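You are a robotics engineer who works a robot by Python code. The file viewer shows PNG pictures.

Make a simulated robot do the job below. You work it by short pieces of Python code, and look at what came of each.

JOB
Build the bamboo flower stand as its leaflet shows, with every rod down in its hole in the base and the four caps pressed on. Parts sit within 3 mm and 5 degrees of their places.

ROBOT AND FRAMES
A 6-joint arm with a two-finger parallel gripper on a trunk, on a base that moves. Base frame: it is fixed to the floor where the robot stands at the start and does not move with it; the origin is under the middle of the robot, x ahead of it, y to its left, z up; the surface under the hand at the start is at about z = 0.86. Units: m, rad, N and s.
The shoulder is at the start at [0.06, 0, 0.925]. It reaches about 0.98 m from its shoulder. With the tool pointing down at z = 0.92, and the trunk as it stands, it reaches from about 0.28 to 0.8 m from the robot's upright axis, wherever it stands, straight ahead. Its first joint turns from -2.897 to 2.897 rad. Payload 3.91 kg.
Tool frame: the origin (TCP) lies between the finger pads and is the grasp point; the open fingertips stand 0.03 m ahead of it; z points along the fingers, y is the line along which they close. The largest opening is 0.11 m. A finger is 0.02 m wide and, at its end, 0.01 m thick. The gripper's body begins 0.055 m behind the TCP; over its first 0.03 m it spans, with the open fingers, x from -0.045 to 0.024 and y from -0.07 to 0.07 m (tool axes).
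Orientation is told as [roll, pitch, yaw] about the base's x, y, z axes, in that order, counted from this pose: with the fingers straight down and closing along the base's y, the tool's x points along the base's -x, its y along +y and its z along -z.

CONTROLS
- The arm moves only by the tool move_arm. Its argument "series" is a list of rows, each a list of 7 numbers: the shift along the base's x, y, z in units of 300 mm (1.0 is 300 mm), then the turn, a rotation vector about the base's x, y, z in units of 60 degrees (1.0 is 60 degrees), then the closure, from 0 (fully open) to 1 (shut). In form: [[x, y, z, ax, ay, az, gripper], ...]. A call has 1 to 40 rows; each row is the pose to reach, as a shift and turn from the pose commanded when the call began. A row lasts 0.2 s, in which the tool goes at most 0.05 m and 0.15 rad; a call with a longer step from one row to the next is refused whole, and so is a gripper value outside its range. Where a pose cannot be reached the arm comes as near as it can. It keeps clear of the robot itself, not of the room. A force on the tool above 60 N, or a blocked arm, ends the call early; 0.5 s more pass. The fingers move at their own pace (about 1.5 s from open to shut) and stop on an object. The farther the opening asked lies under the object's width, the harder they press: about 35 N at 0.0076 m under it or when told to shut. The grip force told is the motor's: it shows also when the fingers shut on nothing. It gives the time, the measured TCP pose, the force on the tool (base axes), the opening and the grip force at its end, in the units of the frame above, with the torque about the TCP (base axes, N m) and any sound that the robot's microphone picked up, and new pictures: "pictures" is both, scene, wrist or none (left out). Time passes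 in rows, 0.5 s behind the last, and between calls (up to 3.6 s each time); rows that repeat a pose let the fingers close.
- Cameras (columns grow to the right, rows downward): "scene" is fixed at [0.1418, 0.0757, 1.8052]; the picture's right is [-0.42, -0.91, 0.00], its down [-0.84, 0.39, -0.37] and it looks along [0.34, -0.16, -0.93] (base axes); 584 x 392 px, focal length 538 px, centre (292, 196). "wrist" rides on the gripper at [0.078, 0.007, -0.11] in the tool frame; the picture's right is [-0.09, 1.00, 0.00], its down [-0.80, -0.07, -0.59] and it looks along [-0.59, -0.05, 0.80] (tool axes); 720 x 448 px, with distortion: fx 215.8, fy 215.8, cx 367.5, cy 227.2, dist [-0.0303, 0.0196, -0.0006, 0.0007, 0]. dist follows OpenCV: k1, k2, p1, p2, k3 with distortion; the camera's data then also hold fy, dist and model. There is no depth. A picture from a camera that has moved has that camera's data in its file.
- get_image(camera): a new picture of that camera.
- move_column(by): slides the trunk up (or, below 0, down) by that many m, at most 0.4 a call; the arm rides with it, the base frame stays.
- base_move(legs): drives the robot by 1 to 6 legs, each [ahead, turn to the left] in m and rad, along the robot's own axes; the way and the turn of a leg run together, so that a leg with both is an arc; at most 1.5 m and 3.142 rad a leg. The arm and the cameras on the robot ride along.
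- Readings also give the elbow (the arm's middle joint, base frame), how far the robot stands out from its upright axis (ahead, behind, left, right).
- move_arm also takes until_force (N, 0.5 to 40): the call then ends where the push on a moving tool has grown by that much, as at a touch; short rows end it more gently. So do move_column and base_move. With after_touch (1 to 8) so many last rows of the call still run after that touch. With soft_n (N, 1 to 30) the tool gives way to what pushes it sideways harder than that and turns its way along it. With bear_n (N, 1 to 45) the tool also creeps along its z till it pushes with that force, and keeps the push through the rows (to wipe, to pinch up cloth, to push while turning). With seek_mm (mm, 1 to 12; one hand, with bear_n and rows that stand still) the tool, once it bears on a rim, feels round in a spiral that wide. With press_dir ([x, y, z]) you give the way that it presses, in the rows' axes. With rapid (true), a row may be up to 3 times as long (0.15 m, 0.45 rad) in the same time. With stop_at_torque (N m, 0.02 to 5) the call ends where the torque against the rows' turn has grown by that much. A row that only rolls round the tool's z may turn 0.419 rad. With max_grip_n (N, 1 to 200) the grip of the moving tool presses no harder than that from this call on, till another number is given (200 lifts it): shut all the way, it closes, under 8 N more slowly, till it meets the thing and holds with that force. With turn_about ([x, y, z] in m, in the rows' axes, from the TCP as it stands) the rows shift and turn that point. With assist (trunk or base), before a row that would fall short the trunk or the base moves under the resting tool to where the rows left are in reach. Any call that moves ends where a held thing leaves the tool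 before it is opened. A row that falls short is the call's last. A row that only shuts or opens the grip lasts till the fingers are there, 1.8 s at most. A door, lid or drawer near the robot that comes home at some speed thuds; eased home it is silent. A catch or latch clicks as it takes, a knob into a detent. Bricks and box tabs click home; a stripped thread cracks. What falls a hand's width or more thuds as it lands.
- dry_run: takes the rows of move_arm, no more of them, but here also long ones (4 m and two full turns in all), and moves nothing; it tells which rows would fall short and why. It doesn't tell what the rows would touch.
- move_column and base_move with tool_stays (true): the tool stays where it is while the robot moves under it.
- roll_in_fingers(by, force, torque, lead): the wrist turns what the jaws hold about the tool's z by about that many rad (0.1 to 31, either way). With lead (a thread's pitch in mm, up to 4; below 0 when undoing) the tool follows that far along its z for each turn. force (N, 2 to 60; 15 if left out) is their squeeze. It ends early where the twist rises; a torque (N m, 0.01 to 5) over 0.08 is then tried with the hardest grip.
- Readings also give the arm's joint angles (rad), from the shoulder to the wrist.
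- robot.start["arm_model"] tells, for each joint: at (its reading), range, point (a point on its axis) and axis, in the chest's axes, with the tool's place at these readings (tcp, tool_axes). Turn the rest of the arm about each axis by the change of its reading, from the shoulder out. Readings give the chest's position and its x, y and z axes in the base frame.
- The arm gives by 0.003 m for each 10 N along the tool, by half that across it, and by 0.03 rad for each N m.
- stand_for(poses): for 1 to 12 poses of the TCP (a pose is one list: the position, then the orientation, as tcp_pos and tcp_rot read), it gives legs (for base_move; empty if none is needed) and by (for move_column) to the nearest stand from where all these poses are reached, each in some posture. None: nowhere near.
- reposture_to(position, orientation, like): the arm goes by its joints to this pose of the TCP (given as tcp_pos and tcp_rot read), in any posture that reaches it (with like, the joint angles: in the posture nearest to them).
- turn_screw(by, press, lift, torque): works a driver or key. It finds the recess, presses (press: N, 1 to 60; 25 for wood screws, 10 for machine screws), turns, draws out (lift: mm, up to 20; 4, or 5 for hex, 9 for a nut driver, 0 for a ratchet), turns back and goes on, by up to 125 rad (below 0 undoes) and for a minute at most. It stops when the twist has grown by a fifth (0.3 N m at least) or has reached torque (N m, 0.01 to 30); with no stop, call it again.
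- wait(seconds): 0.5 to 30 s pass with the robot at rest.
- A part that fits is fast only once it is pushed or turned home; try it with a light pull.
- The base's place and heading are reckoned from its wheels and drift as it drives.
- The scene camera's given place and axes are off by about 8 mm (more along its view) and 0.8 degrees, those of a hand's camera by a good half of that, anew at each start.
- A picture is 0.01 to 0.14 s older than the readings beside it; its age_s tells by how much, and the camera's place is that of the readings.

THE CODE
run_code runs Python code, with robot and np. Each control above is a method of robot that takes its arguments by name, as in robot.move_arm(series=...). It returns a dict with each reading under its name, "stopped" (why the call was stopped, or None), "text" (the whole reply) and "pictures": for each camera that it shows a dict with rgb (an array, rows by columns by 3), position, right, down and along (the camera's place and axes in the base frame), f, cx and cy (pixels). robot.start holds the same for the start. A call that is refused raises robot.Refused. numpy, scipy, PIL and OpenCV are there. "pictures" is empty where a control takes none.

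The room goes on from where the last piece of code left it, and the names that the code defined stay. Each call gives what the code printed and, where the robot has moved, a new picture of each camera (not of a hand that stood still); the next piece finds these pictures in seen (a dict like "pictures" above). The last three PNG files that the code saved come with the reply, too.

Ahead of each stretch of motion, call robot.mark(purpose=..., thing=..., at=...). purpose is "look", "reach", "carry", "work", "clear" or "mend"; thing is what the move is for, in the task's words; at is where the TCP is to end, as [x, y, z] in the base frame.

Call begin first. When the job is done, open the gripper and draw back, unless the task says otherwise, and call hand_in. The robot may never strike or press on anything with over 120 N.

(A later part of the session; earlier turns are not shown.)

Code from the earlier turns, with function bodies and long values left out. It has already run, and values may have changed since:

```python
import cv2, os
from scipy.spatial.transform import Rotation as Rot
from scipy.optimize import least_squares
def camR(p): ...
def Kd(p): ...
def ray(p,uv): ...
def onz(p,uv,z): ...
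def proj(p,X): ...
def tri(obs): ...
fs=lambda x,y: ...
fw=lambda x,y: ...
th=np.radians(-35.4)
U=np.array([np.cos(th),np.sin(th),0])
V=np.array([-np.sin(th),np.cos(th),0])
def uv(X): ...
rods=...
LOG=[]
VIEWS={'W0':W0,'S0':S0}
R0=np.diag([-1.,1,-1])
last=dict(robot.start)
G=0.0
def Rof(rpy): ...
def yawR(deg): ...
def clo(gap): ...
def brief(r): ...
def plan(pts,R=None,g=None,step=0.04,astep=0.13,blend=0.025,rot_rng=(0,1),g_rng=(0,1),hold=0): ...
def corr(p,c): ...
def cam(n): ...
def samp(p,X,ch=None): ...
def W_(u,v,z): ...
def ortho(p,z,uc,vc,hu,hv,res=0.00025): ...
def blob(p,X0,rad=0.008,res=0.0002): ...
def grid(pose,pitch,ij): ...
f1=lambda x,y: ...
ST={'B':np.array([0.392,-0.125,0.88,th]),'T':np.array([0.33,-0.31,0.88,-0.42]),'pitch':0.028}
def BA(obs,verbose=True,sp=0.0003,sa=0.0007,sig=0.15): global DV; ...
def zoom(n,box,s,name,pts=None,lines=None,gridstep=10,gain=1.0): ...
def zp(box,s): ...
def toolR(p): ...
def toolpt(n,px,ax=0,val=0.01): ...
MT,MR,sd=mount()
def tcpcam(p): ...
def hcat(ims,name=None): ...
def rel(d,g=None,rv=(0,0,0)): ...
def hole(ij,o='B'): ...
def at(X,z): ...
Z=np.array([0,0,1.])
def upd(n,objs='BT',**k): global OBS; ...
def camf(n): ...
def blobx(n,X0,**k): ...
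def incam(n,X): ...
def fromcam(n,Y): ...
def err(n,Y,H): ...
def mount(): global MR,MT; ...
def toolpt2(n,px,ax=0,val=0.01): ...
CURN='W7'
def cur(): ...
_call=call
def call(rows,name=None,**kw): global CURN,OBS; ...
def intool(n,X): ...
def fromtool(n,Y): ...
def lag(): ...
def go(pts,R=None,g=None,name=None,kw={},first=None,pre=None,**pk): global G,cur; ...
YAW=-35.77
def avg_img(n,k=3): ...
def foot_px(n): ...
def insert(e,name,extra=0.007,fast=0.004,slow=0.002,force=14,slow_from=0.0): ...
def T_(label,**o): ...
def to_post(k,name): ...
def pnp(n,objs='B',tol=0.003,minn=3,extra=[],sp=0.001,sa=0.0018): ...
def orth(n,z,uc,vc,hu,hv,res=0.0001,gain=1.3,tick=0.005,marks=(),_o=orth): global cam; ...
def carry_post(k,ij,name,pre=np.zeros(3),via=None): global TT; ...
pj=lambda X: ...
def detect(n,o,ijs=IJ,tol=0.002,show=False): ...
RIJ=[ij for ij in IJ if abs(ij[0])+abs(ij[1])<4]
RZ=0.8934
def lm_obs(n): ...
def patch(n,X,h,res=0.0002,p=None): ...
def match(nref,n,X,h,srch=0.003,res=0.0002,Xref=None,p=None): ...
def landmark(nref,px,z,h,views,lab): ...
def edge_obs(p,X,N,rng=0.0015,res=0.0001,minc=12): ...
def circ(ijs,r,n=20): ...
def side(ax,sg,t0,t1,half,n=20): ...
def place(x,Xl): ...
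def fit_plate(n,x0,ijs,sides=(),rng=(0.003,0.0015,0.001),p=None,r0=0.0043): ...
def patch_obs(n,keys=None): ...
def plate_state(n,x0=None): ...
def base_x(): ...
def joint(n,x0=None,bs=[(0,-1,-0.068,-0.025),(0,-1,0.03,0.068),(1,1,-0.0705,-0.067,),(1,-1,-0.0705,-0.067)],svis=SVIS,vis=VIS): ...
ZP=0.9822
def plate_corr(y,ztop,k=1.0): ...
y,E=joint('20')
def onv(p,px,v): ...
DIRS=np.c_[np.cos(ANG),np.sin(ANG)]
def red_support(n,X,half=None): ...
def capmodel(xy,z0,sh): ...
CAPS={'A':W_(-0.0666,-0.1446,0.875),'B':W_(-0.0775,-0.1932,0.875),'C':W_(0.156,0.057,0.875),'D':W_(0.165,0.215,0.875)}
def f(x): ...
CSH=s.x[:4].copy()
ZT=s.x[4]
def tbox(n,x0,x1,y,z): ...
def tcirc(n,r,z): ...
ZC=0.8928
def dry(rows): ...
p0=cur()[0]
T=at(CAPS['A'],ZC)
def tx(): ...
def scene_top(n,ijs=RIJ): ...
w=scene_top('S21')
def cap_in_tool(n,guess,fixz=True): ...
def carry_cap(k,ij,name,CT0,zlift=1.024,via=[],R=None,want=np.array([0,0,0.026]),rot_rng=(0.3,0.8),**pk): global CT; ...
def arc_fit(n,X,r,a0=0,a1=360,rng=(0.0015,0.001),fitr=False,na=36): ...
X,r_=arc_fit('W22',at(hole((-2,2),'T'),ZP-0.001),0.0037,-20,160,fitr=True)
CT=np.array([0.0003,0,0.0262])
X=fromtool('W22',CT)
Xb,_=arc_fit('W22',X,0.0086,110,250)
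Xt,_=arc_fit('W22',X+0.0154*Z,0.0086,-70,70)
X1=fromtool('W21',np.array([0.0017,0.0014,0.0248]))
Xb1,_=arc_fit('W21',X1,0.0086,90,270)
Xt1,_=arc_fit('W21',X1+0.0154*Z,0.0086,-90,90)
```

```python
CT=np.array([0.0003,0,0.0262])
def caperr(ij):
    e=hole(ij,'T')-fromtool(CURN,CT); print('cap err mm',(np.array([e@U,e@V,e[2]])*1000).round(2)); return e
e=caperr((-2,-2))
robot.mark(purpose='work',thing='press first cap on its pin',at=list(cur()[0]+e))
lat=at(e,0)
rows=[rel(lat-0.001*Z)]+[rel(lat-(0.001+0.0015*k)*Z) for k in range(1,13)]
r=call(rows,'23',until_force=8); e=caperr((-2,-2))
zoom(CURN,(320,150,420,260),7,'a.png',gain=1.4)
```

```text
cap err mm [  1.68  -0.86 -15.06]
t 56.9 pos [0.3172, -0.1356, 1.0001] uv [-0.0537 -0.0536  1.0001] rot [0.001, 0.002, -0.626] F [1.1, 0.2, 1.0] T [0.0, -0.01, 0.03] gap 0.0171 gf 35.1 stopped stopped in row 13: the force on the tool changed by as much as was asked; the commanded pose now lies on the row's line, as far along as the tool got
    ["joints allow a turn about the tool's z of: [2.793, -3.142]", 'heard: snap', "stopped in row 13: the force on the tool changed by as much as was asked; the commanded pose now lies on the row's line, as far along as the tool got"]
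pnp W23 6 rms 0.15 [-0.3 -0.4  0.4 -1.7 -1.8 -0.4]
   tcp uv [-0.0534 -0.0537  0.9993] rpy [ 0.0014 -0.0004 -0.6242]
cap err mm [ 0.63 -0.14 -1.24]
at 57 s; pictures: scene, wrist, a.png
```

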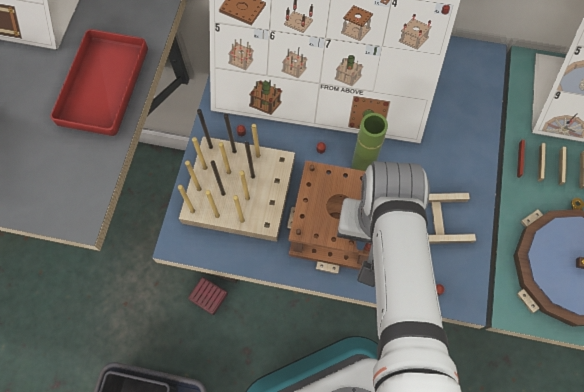

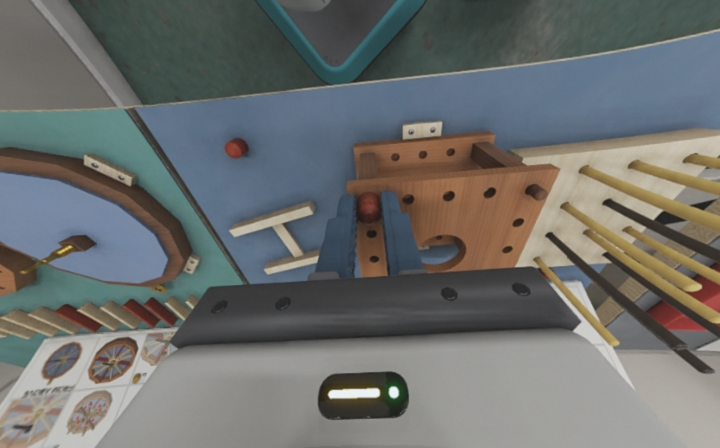

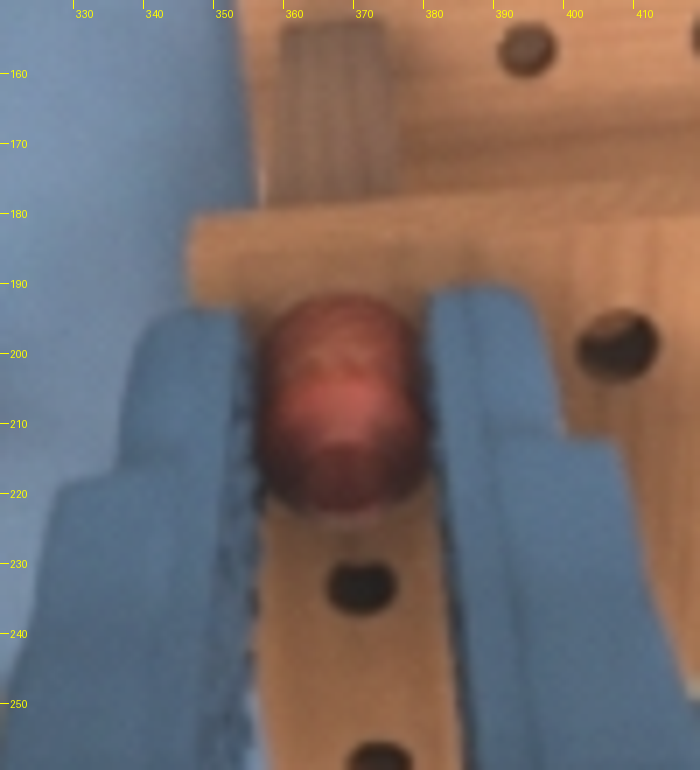

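```python
r=call([rel(-0.003*Z),rel(-0.006*Z),rel(-0.007*Z),rel(-0.007*Z)],'24'); e=caperr((-2,-2))
r=call([rel(0.004*Z),rel(0.008*Z),rel(0.0085*Z),rel(0.0085*Z),rel(0.0085*Z)],'25'); e=caperr((-2,-2))
hcat([zoom(n,(335,145,420,230),7,None,gain=1.4) for n in ['W24','W25']],'a.png')
```

```text
t 57.7 pos [0.317, -0.1359, 0.9997] uv [-0.0537 -0.054   0.9997] rot [0.003, -0.003, -0.625] F [-0.5, -0.4, 18.2] T [0.01, -0.02, -0.03] gap 0.0171 gf 35.3 stopped None
    ["joints allow a turn about the tool's z of: [2.793, -3.142]"]
pnp W24 6 rms 0.11 [ 0.2  0.5  0.4 -1.5 -1.7  0.4]
   tcp uv [-0.0534 -0.0539  0.9991] rpy [ 0.002  -0.0056 -0.6255]
cap err mm [ 0.49  0.06 -1.04]
t 58.8 pos [0.3188, -0.1364, 0.9996] uv [-0.0519 -0.0533  0.9996] rot [0.0, 0.002, -0.626] F [0.1, 1.3, -0.8] T [0.03, 0.07, -0.01] gap 0.0171 gf 35.3 stopped None
    ['mean force: [-0.44, 0.39, -1.11]', "joints allow a turn about the tool's z of: [2.793, -3.142]"]
pnp W25 6 rms 0.15 [ 1.  -2.3  0.3 -2.7 -1.2  1. ]
   tcp uv [-0.0531 -0.0539  0.9993] rpy [ 0.0019 -0.0004 -0.6249]
cap err mm [ 0.4   0.02 -1.23]
at 59 s; pictures: scene, wrist, a.png
```

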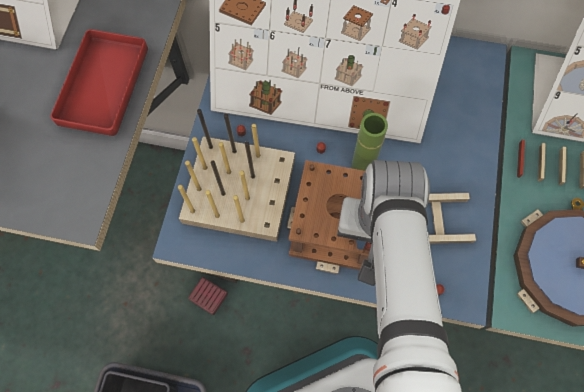

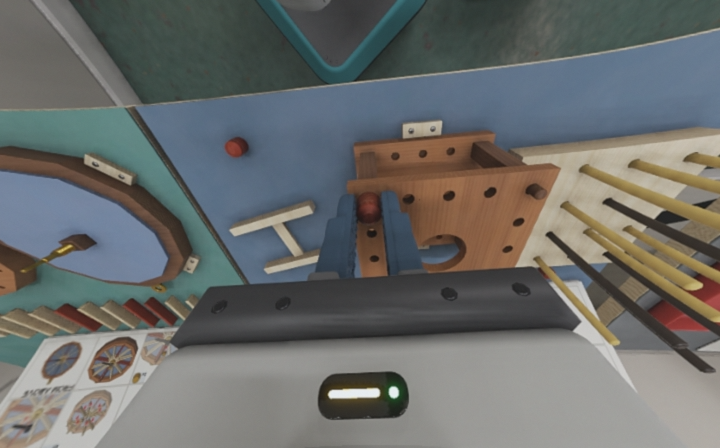

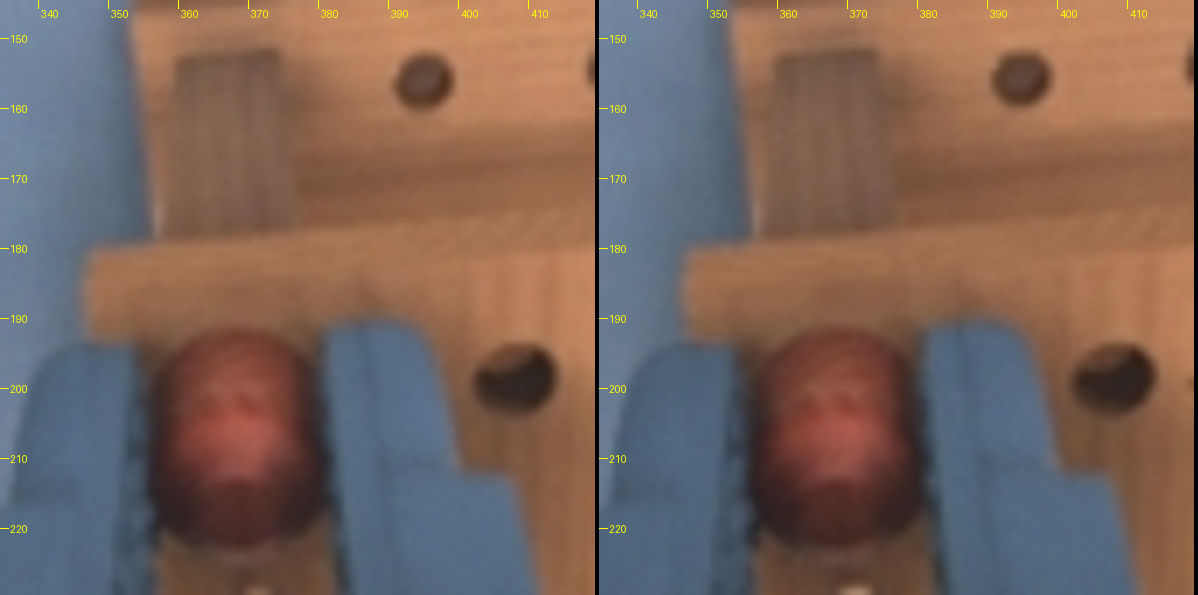

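```python
OBJS='B'
p0=cur()[0]; T=at(CAPS['B'],ZC+0.0005)
robot.mark(purpose='reach',thing='second cap',at=list(T))
r=go([at(p0,1.032),at(T,1.032),T],yawR(YAW),name='26',first=clo(0.034),hold=1,blend=0.02,rot_rng=(0.2,0.7))
print(intool(CURN,CAPS['B']))
CT=cap_in_tool(CURN,intool(CURN,CAPS['B']))
avg_img('S26',4); w=scene_top('S26'); ST['T'][[0,1,3]]=w
hcat([zoom(CURN,(320,160,420,250),7,None,gain=1.4),zoom('S26',(280,150,400,280),6,None,gain=1.3)],'a.png')
```

```text
t 62.0 pos [0.2178, -0.236, 0.8949] uv [-0.0765 -0.193   0.8949] rot [0.0, 0.002, -0.626] F [0.0, -0.1, -0.8] T [0.02, -0.02, 0.0] gap 0.0338 gf 0.1 stopped None
    ["joints allow a turn about the tool's z of: [3.316, -2.618]"]
pnp W26 4 rms 0.08 [-0.6  1.2  0.3  0.2 -0.9  0.4]
   tcp uv [-0.0769 -0.1942  0.8943] rpy [ 0.0001  0.0025 -0.6241]
[0.0001 0.001  0.0278]
cap in tool [-0.0001  0.0008  0.0278  0.1159] res 0.48
plate S26 uv [0.0051 0.0037 0.9716] rpy [-0.0016 -0.0022 -0.6233] r 0.0041 half 0.0721 n 300 med 0.1
top by blobs 11 [0.0051 0.0037 0.    ] -0.6227152506164628 0.05537463656832322
at 62 s; pictures: scene, wrist, a.png
```

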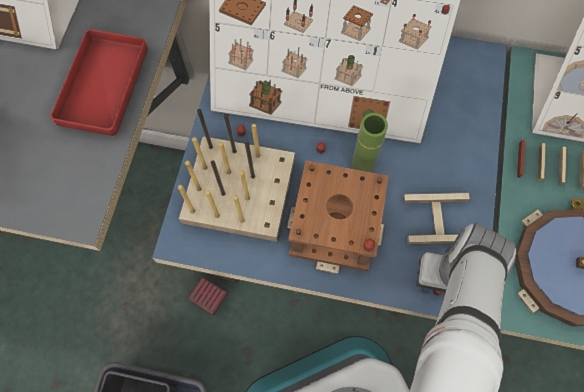

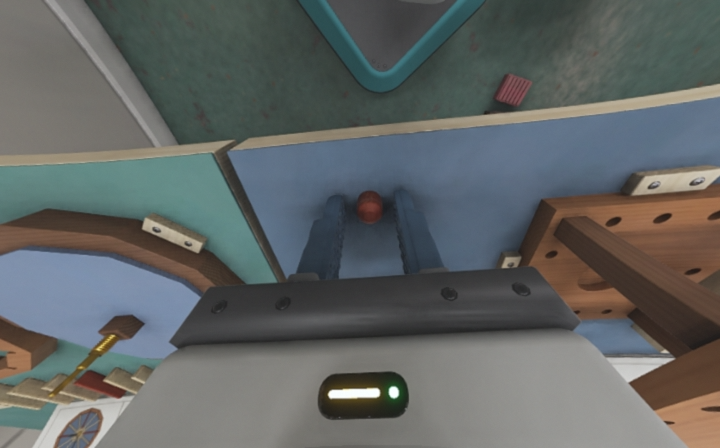

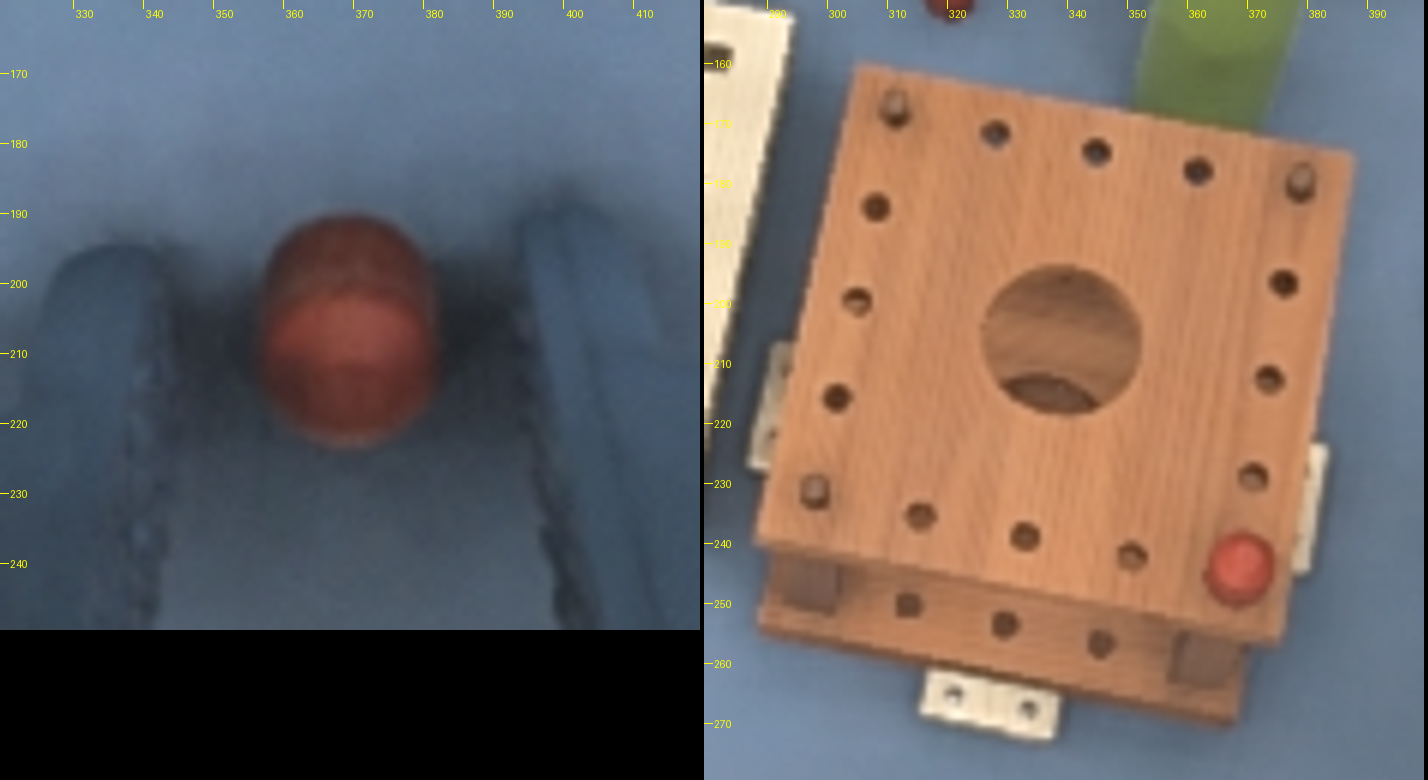

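```python
def handmask(n,held=None):
    p=VIEWS[n]; m=np.zeros(p['rgb'].shape[:2],np.uint8); g=p['gap']/2
    q=dict(p); q['position']=MT; q['right'],q['down'],q['along']=MR.T
    boxes=[[(x,s*yy,z) for x in(-.011,.011) for yy in(g-.001,g+w) for z in zz] for s in(-1,1) for w,zz in[(.012,(.023,-.06)),(.019,(-.004,-.06))]]
    if held is not None: boxes.append([(held[0]+x,yy,z) for x in(-held[1],held[1]) for yy in(-held[1],held[1]) for z in held[2:]])
    for B in boxes: cv2.fillConvexPoly(m,cv2.convexHull(proj(q,np.array(B)).round().astype(np.int32)),1)
    cv2.fillPoly(m,[np.array([(204,283),(537,263),(585,325),(720,420),(720,448),(90,448),(168,340)])],1)
    return cv2.dilate(m,np.ones((5,5),np.uint8))
FILLED={}   # ij -> height of what stands in that top hole
def occluded(p,X):
    """is the ray from the camera to X cut by a cap or rod that stands on the plate"""
    o=p['position']; bad=np.zeros(len(X),bool)
    for ij,(r_,zt) in FILLED.items():
        c=hole(ij,'T')[:2]; d=(X-o); t=np.clip(((c-o[:2])@d[:,:2].T)/(d[:,:2]**2).sum(1),0,1); t=np.maximum(t,(zt-o[2])/d[:,2]); t=np.minimum(t,1)
        bad|=np.linalg.norm(o[:2]+d[:,:2]*t[:,None]-c,axis=1)<r_+0.002
    return bad
def pnp_top(n,held=None,sp=0.001,sa=0.0018,skip=[]):
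    DV.pop(n,None); p0=cam(n); m=handmask(n,held); x=np.zeros(6); t=tx()
    ijs=[ij for ij in RIJ if ij not in FILLED and ij not in skip]
    L=([circ(ijs,0.0043)] if ijs else [])+[circ([(0,0)],0.0222,60)]
    cl=Rot.from_euler('xyz',t[3:]).inv().apply(p0['position']-t[:3])
    for ax in (0,1):
        for sg in (-1,1):
            if sg*cl[ax]<0.066: L.append(side(ax,sg,-0.068,0.068,0.0722,30))
    X=place(t,np.concatenate([l[0] for l in L])); N=Rot.from_euler('xyz',t[3:]).apply(np.concatenate([l[1] for l in L]))
    q=proj(p0,X).round().astype(int); ok=(q[:,0]>6)&(q[:,0]<714)&(q[:,1]>6)&(q[:,1]<440)&((X-p0['position'])@p0['along']>0.04)
    X,N,q=X[ok],N[ok],q[ok]; ok=(m[q[:,1],q[:,0]]==0)&~occluded(p0,X); X,N=X[ok],N[ok]
    for rg in (0.003,0.0015,0.0009):
        q,nq,ok=edge_obs(corr(p0,x),X,N,rg)
        f=lambda x:np.r_[((proj(corr(p0,x),X)-q)*nq).sum(1)[ok]/(0.3 if rg<0.002 else 0.6),x[:3]/sp,x[3:]/sa]
        x=least_squares(f,x,x_scale=1e-3,loss='cauchy').x
    DV[n]=x; print('pnp_top',n,ok.sum(),'med',round(float(np.median(np.abs(f(x)[:-6]))*0.3),2),(x*1000).round(1))
for n in ['W22','W23','W24','W25']: pnp_top(n,(0,0.009,0.008,0.027)); print(uv(fromtool(n,np.array([0.0003,0,0.0262]))))
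FILLED[(-2,-2)]=(0.009,0.991)
HELD=None
def call(rows,name=None,**kw):
    global CURN
    if name is None: name='x%d'%len(LOG)
    kw['pictures']='both'
    r=_call(rows,name,**kw); CURN='W'+name
    if OBJS=='T': pnp_top(CURN,HELD)
    elif OBJS=='L': DV[CURN]=np.zeros(6); pnp(CURN,'',extra=lm_obs(CURN),minn=2)
    else: pnp(CURN,OBJS)
    X,R=cur(); print('   tcp uv',uv(X)[0],'rpy',R.as_euler('xyz'))
    return r
def cap_rims(n,g):
    X=fromtool(n,g); a0=np.degrees(tcpcam(camf(n))[1].as_euler('xyz')[2]-th)
    Xb,_=arc_fit(n,X,0.0086,a0+110,a0+250); Xt,_=arc_fit(n,X+0.0154*Z,0.0086,a0-70,a0+70); b_,t_=intool(n,Xb),intool(n,Xt); print('rims',b_,t_)
    return np.array([(b_[0]+t_[0])/2,(b_[1]+t_[1])/4,g[2]])
OBJS='T'; HELD=(0,0.009,0.008,0.027)
r=carry_cap('2',(2,-2),'27',CT)
CT=cap_rims(CURN,CT); e=caperr((2,-2))
zoom(CURN,(320,150,420,260),7,'a.png',gain=1.4)
```

```text
pnp_top W22 198 med 0.15 [-1.1 -0.2  0.8  1.9  0.3 -0.9]
[[-0.0549 -0.0531  0.9872]]
pnp_top W23 177 med 0.13 [-0.6 -0.5  0.2 -0.4 -0.5  0.9]
[[-0.054  -0.0537  0.9731]]
pnp_top W24 179 med 0.15 [-0.1  0.6  0.3  0.8 -0.2  0.8]
[[-0.0538 -0.0539  0.9729]]
pnp_top W25 183 med 0.14 [ 0.8 -3.   0.  -5.7 -0.7  1.3]
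[[-0.0538 -0.0539  0.9732]]
pre [ 0.0005  0.0006 -0.0018]
t 65.2 pos [0.4122, -0.2029, 1.0112] uv [ 0.0628 -0.0534  1.0112] rot [-0.004, -0.002, -0.624] F [-0.1, 1.3, -0.4] T [0.0, -0.04, 0.02] gap 0.0169 gf 34.5 stopped None
    ["joints allow a turn about the tool's z of: [2.793, -2.967]"]
pnp_top W27 282 med 0.16 [-0.3 -1.3 -0.2 -1.7  1.8 -0.4]
   tcp uv [ 0.0624 -0.0533  1.0115] rpy [-0.0012 -0.0047 -0.6241]
rims [-0.     -0.0005  0.026 ] [0.0006 0.0001 0.0106]
cap err mm [  0.54  -1.1  -13.63]
at 65 s; pictures: scene, wrist, a.png
```

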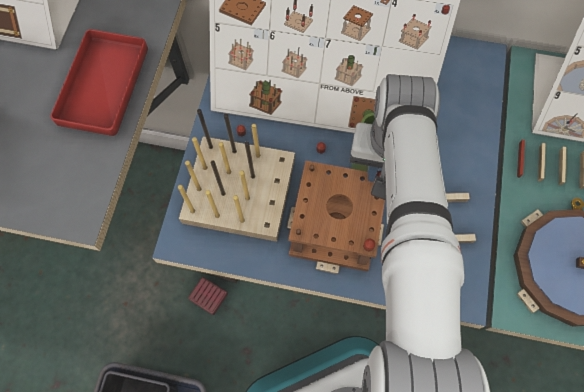

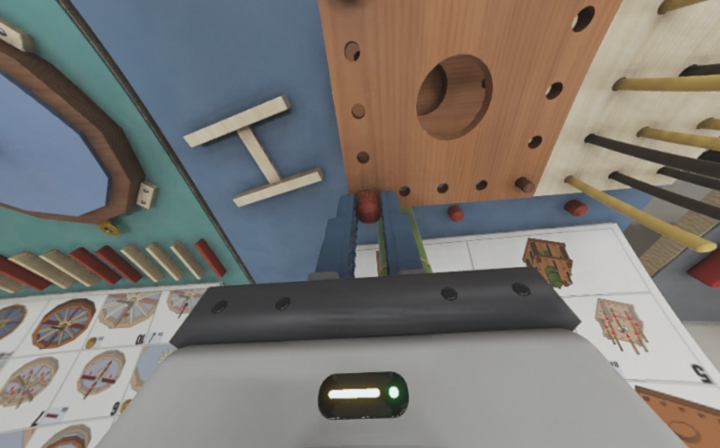

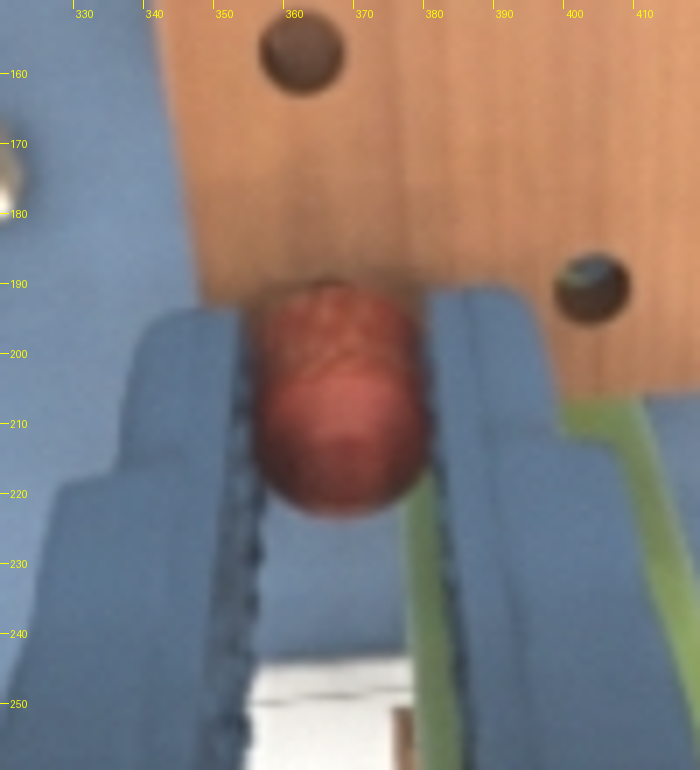

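```python
def press_cap(ij,name,label):
    e=caperr(ij); lat=at(e,0); d=-e[2]
    robot.mark(purpose='work',thing='press %s cap on its pin'%label,at=list(cur()[0]+e))
    zs=list(np.arange(0.0005,d+0.0085,0.002))
    r=call([rel(lat-z*Z) for z in zs],name,until_force=17); e=caperr(ij)
    return 'snap' in r['text'] and abs(e[2])<0.0022
def pull(ij,name):
    b=lag(); r=call([rel(b+0.002*Z)]*3,name); caperr(ij)
ok=press_cap((2,-2),'28','second')
if ok: pull((2,-2),'29')
zoom(CURN,(320,150,420,260),7,'a.png',gain=1.4)
```

```text
cap err mm [  0.54  -1.1  -13.63]
t 67.7 pos [0.4127, -0.2032, 0.9985] uv [ 0.0633 -0.0534  0.9985] rot [-0.001, -0.005, -0.625] F [-0.7, -0.6, 15.2] T [0.06, 0.06, 0.02] gap 0.0169 gf 34.6 stopped None
    ["joints allow a turn about the tool's z of: [2.793, -2.967]", 'heard: snap']
pnp_top W28 283 med 0.2 [-0.1 -0.3  0.8 -2.4 -0.9  1.3]
   tcp uv [ 0.0634 -0.0542  0.9983] rpy [-0.0012 -0.0085 -0.6243]
cap err mm [-0.56 -0.15 -0.4 ]
t 68.4 pos [0.4128, -0.2032, 0.999] uv [ 0.0634 -0.0533  0.999 ] rot [-0.003, -0.002, -0.627] F [-0.2, -0.2, -0.7] T [-0.01, 0.0, 0.01] gap 0.0169 gf 35.0 stopped None
    ['mean force: [0.08, 0.25, -0.13]', "joints allow a turn about the tool's z of: [2.793, -2.967]"]
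pnp_top W29 281 med 0.19 [-0.5 -1.7 -0.3 -1.6  2.   2.3]
   tcp uv [ 0.0636 -0.0543  0.9984] rpy [ 0.0004 -0.0043 -0.6243]
cap err mm [-0.64 -0.07 -0.45]
at 68 s; pictures: scene, wrist, a.png
```

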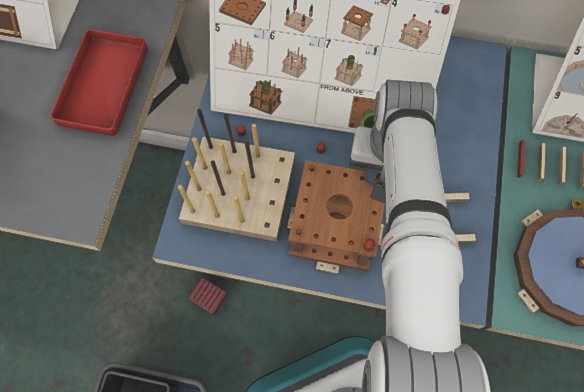

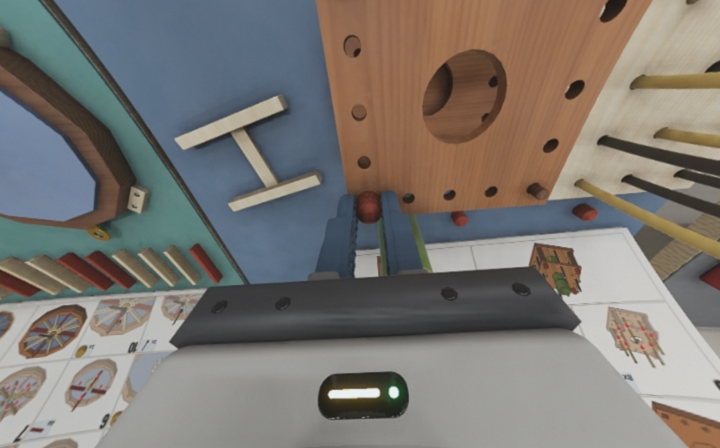

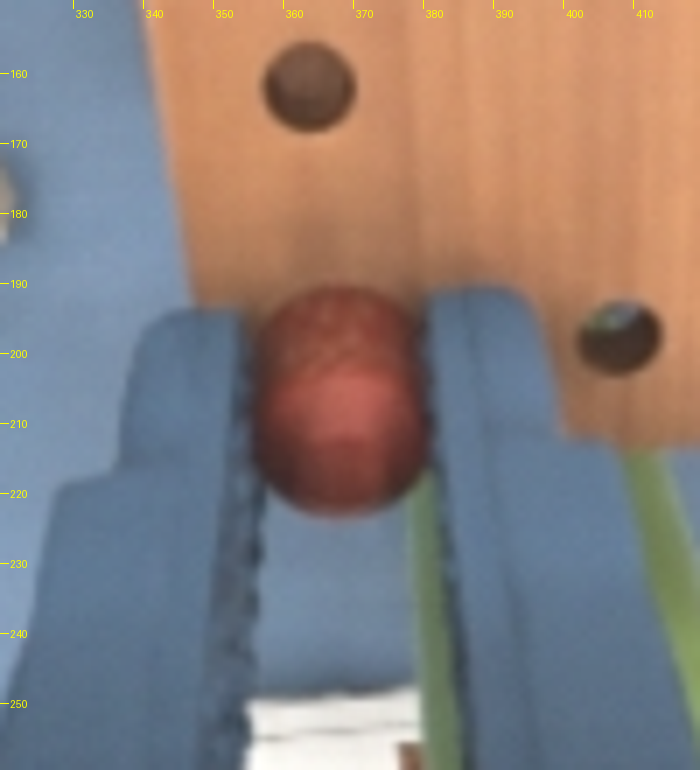

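```python
r=call([rel(0.002*Z)]*3,'30'); caperr((2,-2))
for n in ['W29','W30']:
    print(n,VIEWS[n]['tcp'],tcpcam(cam(n))[0]); 
hcat([zoom(n,(335,145,420,230),7,None,gain=1.4) for n in ['W29','W30']],'a.png')
```

```text
t 69.1 pos [0.413, -0.2032, 1.0013] uv [ 0.0636 -0.0532  1.0013] rot [-0.001, -0.004, -0.627] F [0.2, 0.3, -0.7] T [-0.02, -0.04, 0.02] gap 0.0169 gf 35.8 stopped None
    ['mean force: [0.07, 0.14, -0.9]', "joints allow a turn about the tool's z of: [2.793, -2.967]"]
pnp_top W30 278 med 0.18 [-0.6  1.3  2.9 20.7  1.2 -0.3]
   tcp uv [ 0.0643 -0.0543  0.9982] rpy [ 0.0009  0.0164 -0.6243]
cap err mm [-0.83 -0.06 -0.28]
W29 [ 0.4128 -0.2032  0.999 ] [ 0.4135 -0.2048  0.999 ]
W30 [ 0.413  -0.2032  1.0013] [ 0.4128 -0.2039  1.0013]
at 69 s; pictures: scene, wrist, a.png
```

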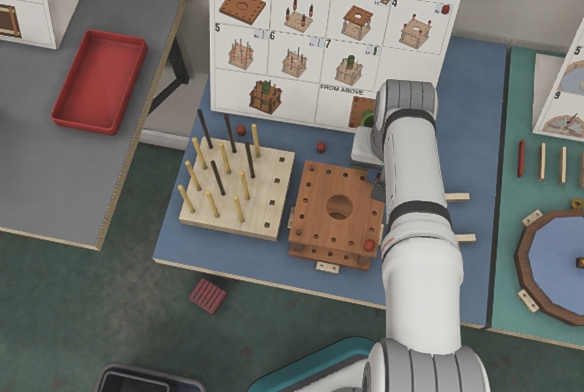

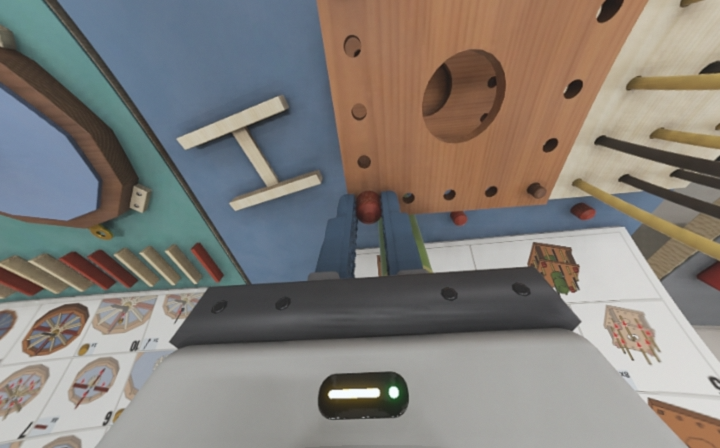

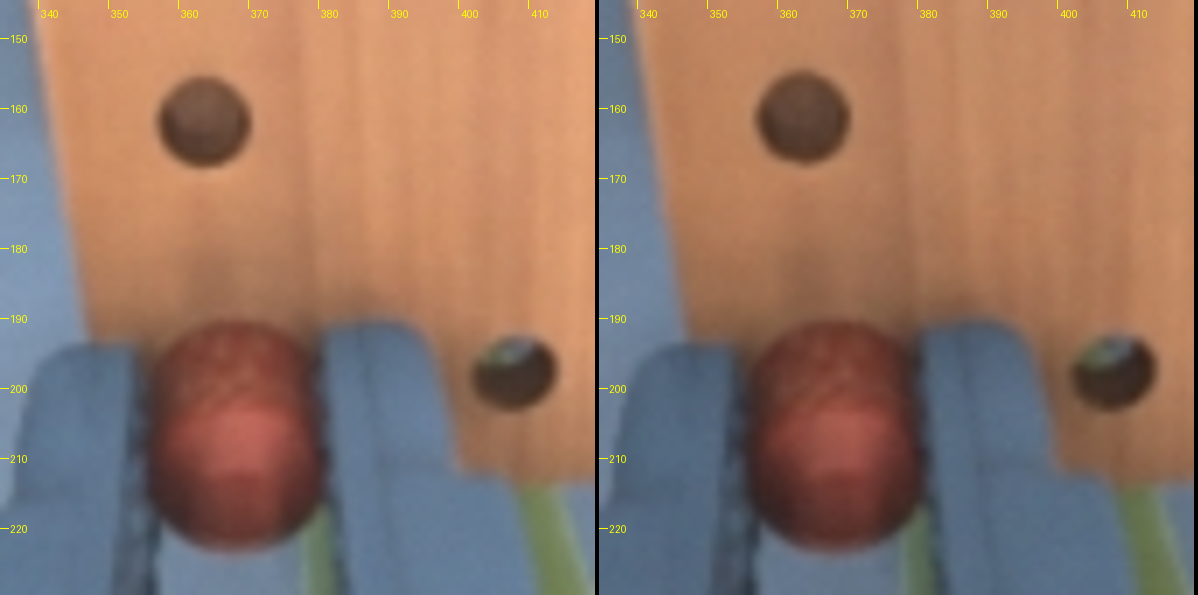

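```python
FILLED[(2,-2)]=(0.009,0.991)
DV[CURN]=np.zeros(6); OBJS=''; HELD=None
def go(pts,R=None,g=None,name=None,kw={},first=None,pre=None,**pk):
    global G,cur
    b=lag(); rows=[]; G0=G; sh=b+(0 if pre is None else pre)
    if np.any(b) or pre is not None: rows.append(rel(sh))
    if first is not None:
        rows.append(rel(sh,first)); G=first
    c0=cur
    if pre is not None:
        X,Rr=cur(); cur=lambda:(X+pre,Rr)
    try: path=plan(pts,R,g,**pk)
    finally: cur=c0; G=G0
    rows+=[list(np.array(w[:3])+sh/0.3)+w[3:] for w in path]
    return call(rows,name,**kw)
p0=cur()[0]; T=at(CAPS['C'],ZC+0.0003); RC=yawR(YAW+30)
dry([rel(T-p0,rv=(RC*cur()[1].inv()).as_rotvec())])
robot.mark(purpose='reach',thing='third cap',at=list(T))
r=go([at(p0,1.078),at(T,1.078),T],RC,name='31',first=clo(0.034),pre=-0.0035*Z,hold=1,blend=0.025,rot_rng=(0.1,0.5))
print(intool(CURN,CAPS['C']))
CT=cap_in_tool(CURN,intool(CURN,CAPS['C']))
zoom(CURN,(320,160,420,250),7,'a.png',gain=1.4)
```

```text
dry: every row is in reach
t 73.0 pos [0.5511, -0.1664, 0.8947] uv [0.1548 0.0568 0.8947] rot [0.002, 0.005, -0.099] F [0.5, 1.0, 0.5] T [0.0, 0.0, 0.0] gap 0.0336 gf 0.0 stopped None
    ["joints allow a turn about the tool's z of: [3.142, -2.793]"]
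pnp: too few 0
   tcp uv [0.1552 0.0565 0.8934] rpy [ 0.0024  0.0082 -0.0981]
[-0.0008  0.0005  0.0268]
cap in tool [-0.0003  0.0009  0.0268 -0.0398] res 0.8
at 73 s; pictures: scene, wrist, a.png
```

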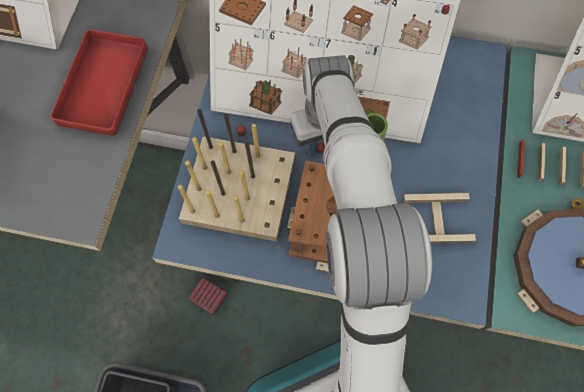

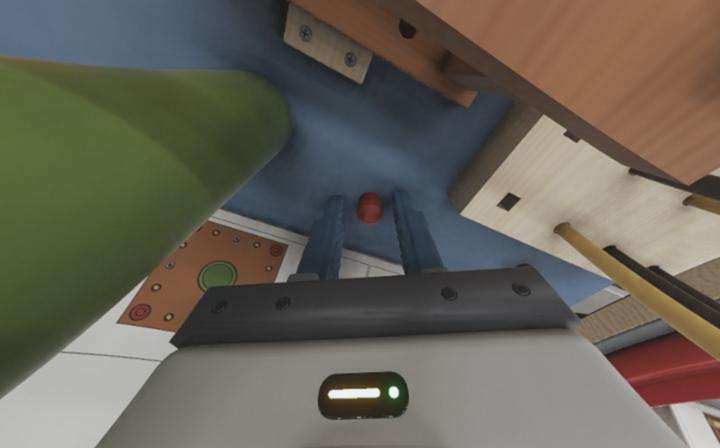

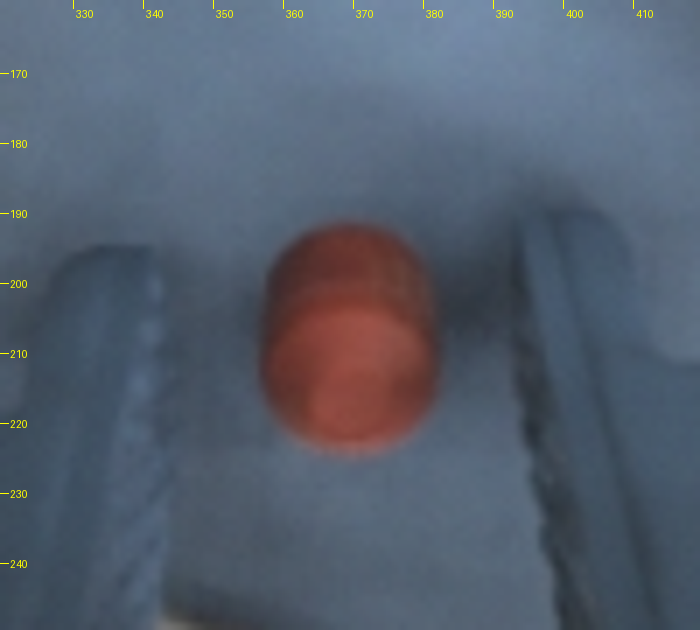

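```python
OBJS='T'; HELD=(0,0.009,0.008,0.027)
R90=yawR(YAW+90)
T=at(hole((-2,2),'T'),1.012); dry([rel(T-cur()[0],rv=(R90*cur()[1].inv()).as_rotvec())])
r=carry_cap('3',(-2,2),'32',CT,zlift=1.032,R=R90,rot_rng=(0.36,0.92))
CT=cap_rims(CURN,CT); e=caperr((-2,2))
zoom(CURN,(320,150,420,260),7,'a.png',gain=1.4)
```

```text
dry: every row is in reach
pre [ 0.0004  0.0009 -0.0008]
t 78.0 pos [0.385, -0.0409, 1.0121] uv [-0.0533  0.0629  1.0121] rot [-0.003, -0.008, 0.941] F [0.0, 0.1, 0.1] T [0.03, -0.01, -0.02] gap 0.0162 gf 35.3 stopped None
    ["joints allow a turn about the tool's z of: [4.014, -1.92]"]
pnp_top W32 280 med 0.17 [-0.9 -1.5 -0.1 -1.4  1.3  0.6]
   tcp uv [-0.0532  0.063   1.0122] rpy [-0.0038 -0.0096  0.9408]
rims [0.0003 0.0001 0.026 ] [-0.0001 -0.0001  0.0106]
cap err mm [  0.47  -1.15 -14.3 ]
at 78 s; pictures: scene, wrist, a.png
```

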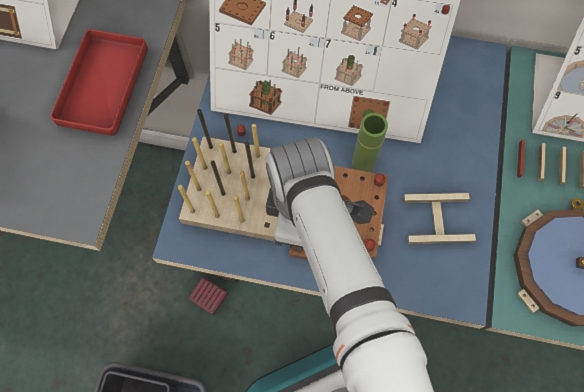

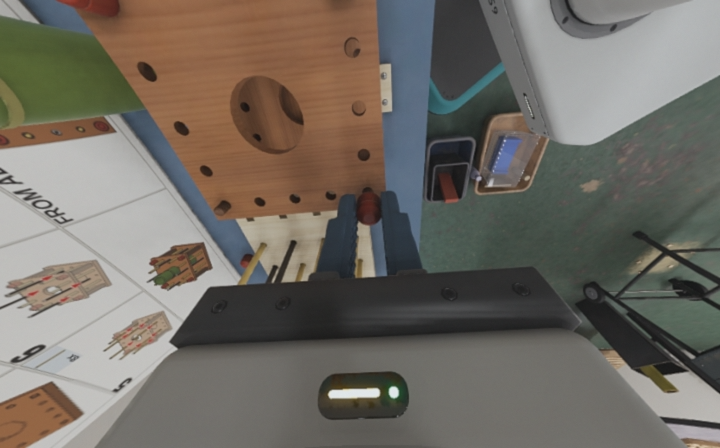

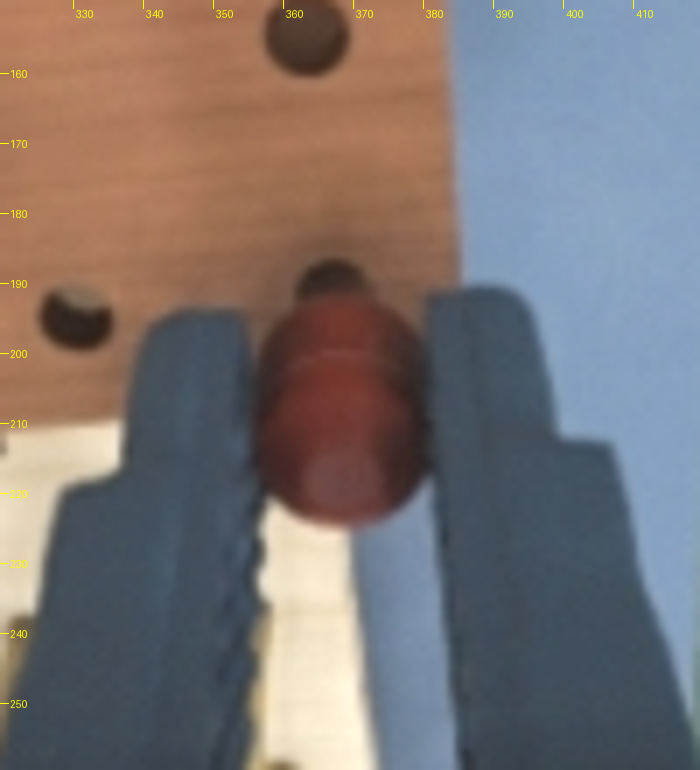

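```python
def lag():
    F=np.array(last.get('mean force',last['contact_force']),float)
    return np.array([0,0,F[2]*0.0004]) if abs(F[2])>2.5 else np.zeros(3)
def pull(ij,name):
    z0=tcpcam(cam(CURN))[0][2]
    b=lag(); r=call([rel(b+0.003*Z)]*3,name); caperr(ij); dz=tcpcam(cam(CURN))[0][2]-z0; print('hand rose',dz); return dz
ok=press_cap((-2,2),'33','third')
if ok: dz=pull((-2,2),'34')
zoom(CURN,(320,150,420,260),7,'a.png',gain=1.4)
```

```text
cap err mm [  0.47  -1.15 -14.3 ]
t 81.1 pos [0.3849, -0.0427, 0.998] uv [-0.0523  0.0613  0.998 ] rot [-0.005, -0.01, 0.941] F [0.3, 0.0, 1.2] T [0.01, -0.02, 0.02] gap 0.0162 gf 34.8 stopped stopped in row 12: the force on the tool changed by as much as was asked; the commanded pose now lies on the row's line, as far along as the tool got
    ["joints allow a turn about the tool's z of: [4.014, -1.92]", 'heard: snap', "stopped in row 12: the force on the tool changed by as much as was asked; the commanded pose now lies on the row's line, as far along as the tool got"]
pnp_top W33 284 med 0.19 [ 0.8 -1.9 -0.4  0.1 -0.4  0.3]
   tcp uv [-0.0524  0.0612  0.9983] rpy [-0.0053 -0.0098  0.9425]
cap err mm [-0.36  0.6  -0.36]
t 81.8 pos [0.3858, -0.0427, 1.0009] uv [-0.0516  0.0619  1.0009] rot [-0.003, -0.008, 0.941] F [0.2, -0.1, -0.6] T [-0.01, -0.01, 0.02] gap 0.0162 gf 35.0 stopped None
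    ['mean force: [0.08, 0.3, -0.79]', "joints allow a turn about the tool's z of: [4.014, -1.92]"]
pnp_top W34 289 med 0.21 [ 0.1  0.8  2.5 20.9 -4.5 -1.8]
   tcp uv [-0.0524  0.062   0.9982] rpy [-0.0053  0.0122  0.9411]
cap err mm [-0.38  0.38 -0.33]
hand rose 0.002310361235517977
at 82 s; pictures: scene, wrist, a.png
```

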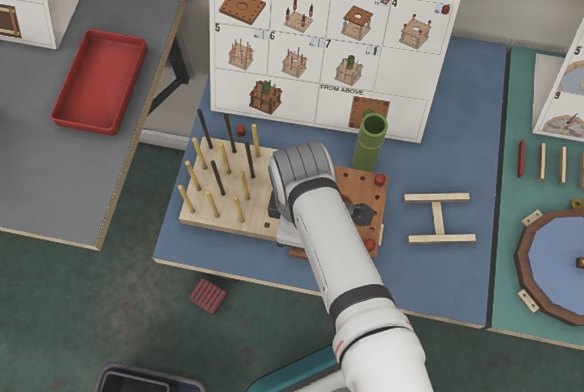

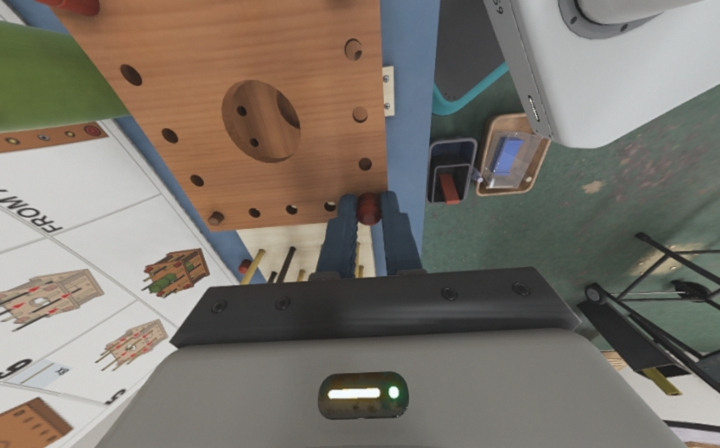

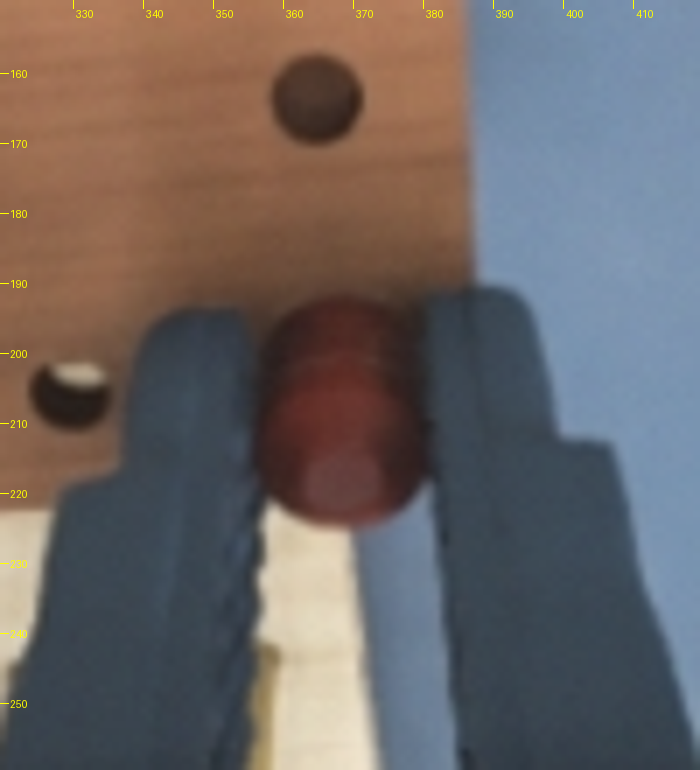

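```python
FILLED[(-2,2)]=(0.009,0.991)
sup={n:red_support(n,at(CAPS['D'],0.875)) for n in ['W27','W28','W29','S17','S21','S26']}
f=lambda x:np.concatenate([(proj(camf(n),capmodel(x,ZT,CSH))@DIRS.T).max(0)-s for n,s in sup.items()])
s=least_squares(f,CAPS['D'][:2],x_scale=1e-3,loss='soft_l1',f_scale=0.3); CAPS['D'][:2]=s.x; print(uv(CAPS['D']),np.sqrt((f(s.x).reshape(-1,24)**2).mean(1)))
RODS={k:dict(dark=k[0]=='D') for k in rods}
for k,R_ in RODS.items():
    i,j=int(k[1])-1,3-int(k[2]); R_['foot']=W_(-0.0254+0.044*i,0.1707+0.0462*j,RZ); R_['top']=at(R_['foot'],1.0287 if R_['dark'] else 1.0085)
def rod_edges(p,A,B,r,ts,rng=0.002,mask=None):
    """silhouette edges of a rod from A to B: observed pixels and normals"""
    X=A+np.outer(ts,B-A); ax=(B-A)/np.linalg.norm(B-A); n_=np.cross(ax,X-p['position']); n_/=np.linalg.norm(n_,axis=1)[:,None]
    return np.r_[X+r*n_,X-r*n_],np.r_[n_,-n_]
def edge3(p,X,N,T,rng,res=0.0001,minc=15):
    s=np.arange(-rng,rng+1e-9,res); P=X[:,None,:]+s[None,:,None]*N[:,None,:]
    I=samp(p,P.reshape(-1,3)).reshape(len(X),len(s),3)
    g=np.linalg.norm(I[:,2:]-I[:,:-2],axis=2); k=g.argmax(1); ok=(k>0)&(k<g.shape[1]-1); k=np.clip(k,1,g.shape[1]-2); i=np.arange(len(X))
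    den=g[i,k-1]-2*g[i,k]+g[i,k+1]; t=s[1:-1][k]+res*np.clip(0.5*(g[i,k-1]-g[i,k+1])/np.where(den==0,-1,den),-1,1)
    ok&=np.linalg.norm(I[:,0]-I[:,-1],axis=1)>minc
    q=proj(p,X+t[:,None]*N); tq=proj(p,X+t[:,None]*N+0.0002*T)-q; nq=np.c_[tq[:,1],-tq[:,0]]; nq/=np.linalg.norm(nq,axis=1)[:,None]
    return q,nq,ok
def fit_rod(A,B,views,r=0.0036,ts=np.linspace(0.06,0.95,25),rngs=(0.0028,0.0018,0.0012),sd=0.002):
    x=np.r_[A[:2],B[:2],r]; ends=lambda x:(np.r_[x[:2],A[2]],np.r_[x[2:4],B[2]]); x0=x.copy()
    M={n:(handmask(n,(0,0.009,0.0,0.1)) if n[0]=='W' else None) for n in views}
    for rg in rngs:
        O={}
        for n in views:
            p=camf(n); X,N=rod_edges(p,*ends(x),x[4],ts); q=proj(p,X).round().astype(int); h,w=p['rgb'].shape[:2]
            ok=(q[:,0]>3)&(q[:,0]<w-4)&(q[:,1]>3)&(q[:,1]<h-4)&((X-p['position'])@p['along']>0.03)
            if M[n] is not None: ok[ok]&=M[n][q[ok,1],q[ok,0]]==0
            if ok.sum()<4: continue
            q,nq,k=edge3(p,X,N,Z,rg); O[n]=(p,q,nq,k&ok)
        f=lambda x:np.r_[np.concatenate([((proj(p,rod_edges(p,*ends(x),x[4],ts)[0])-q)*nq).sum(1)[ok]/0.3 for p,q,nq,ok in O.values()]),(x[:4]-x0[:4])/sd,(x[4]-r)/0.0002]
        x=least_squares(f,x,x_scale=1e-3,loss='cauchy').x
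    return (*ends(x),x[4],float(np.median(np.abs(f(x)[:-5]))*0.3))
RV=['W1','W2','W8','W11','W14','W9','W10','W15','W16','W4','S17']
for k,R_ in RODS.items():
    R_['foot'],R_['top'],R_['r'],m=fit_rod(R_['foot'],R_['top'],RV); print(k,uv(R_['foot'])[0],uv(R_['top'])[0],round(R_['r'],4),round(m,2))
zoom('W15',(440,0,720,340),4,'a.png',pts=[R_['top'] for R_ in RODS.values()]+[R_['foot'] for R_ in RODS.values()])
```

```text
[[0.1623 0.2191 0.8665]] [0.4464 0.3943 0.456  0.3947 0.3988 0.3856]
L11 [-0.0255  0.2626  0.8934] [-0.0254  0.2626  1.0085] 0.004 0.23
L12 [-0.0254  0.2165  0.8934] [-0.0255  0.2167  1.0085] 0.0039 0.15
L13 [-0.0252  0.1707  0.8934] [-0.0254  0.1706  1.0085] 0.0039 0.16
L21 [0.0184 0.2621 0.8934] [0.0188 0.2629 1.0085] 0.004 0.28
D22 [0.0186 0.2164 0.8934] [0.0188 0.2169 1.0287] 0.0038 0.16
L23 [0.0187 0.1705 0.8934] [0.0187 0.1705 1.0085] 0.0038 0.17
L31 [0.0625 0.2623 0.8934] [0.0626 0.2627 1.0085] 0.0039 0.22
L32 [0.0626 0.2164 0.8934] [0.0625 0.2164 1.0085] 0.0039 0.15
D33 [0.0625 0.1704 0.8934] [0.0625 0.1703 1.0287] 0.0038 0.1
D41 [0.1062 0.2621 0.8934] [0.1067 0.2626 1.0287] 0.0037 0.17
D42 [0.1061 0.216  0.8934] [0.1064 0.2163 1.0287] 0.0037 0.12
L43 [0.1061 0.1701 0.8934] [0.1067 0.1706 1.0085] 0.004 0.17
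at 82 s; pictures: a.png
```

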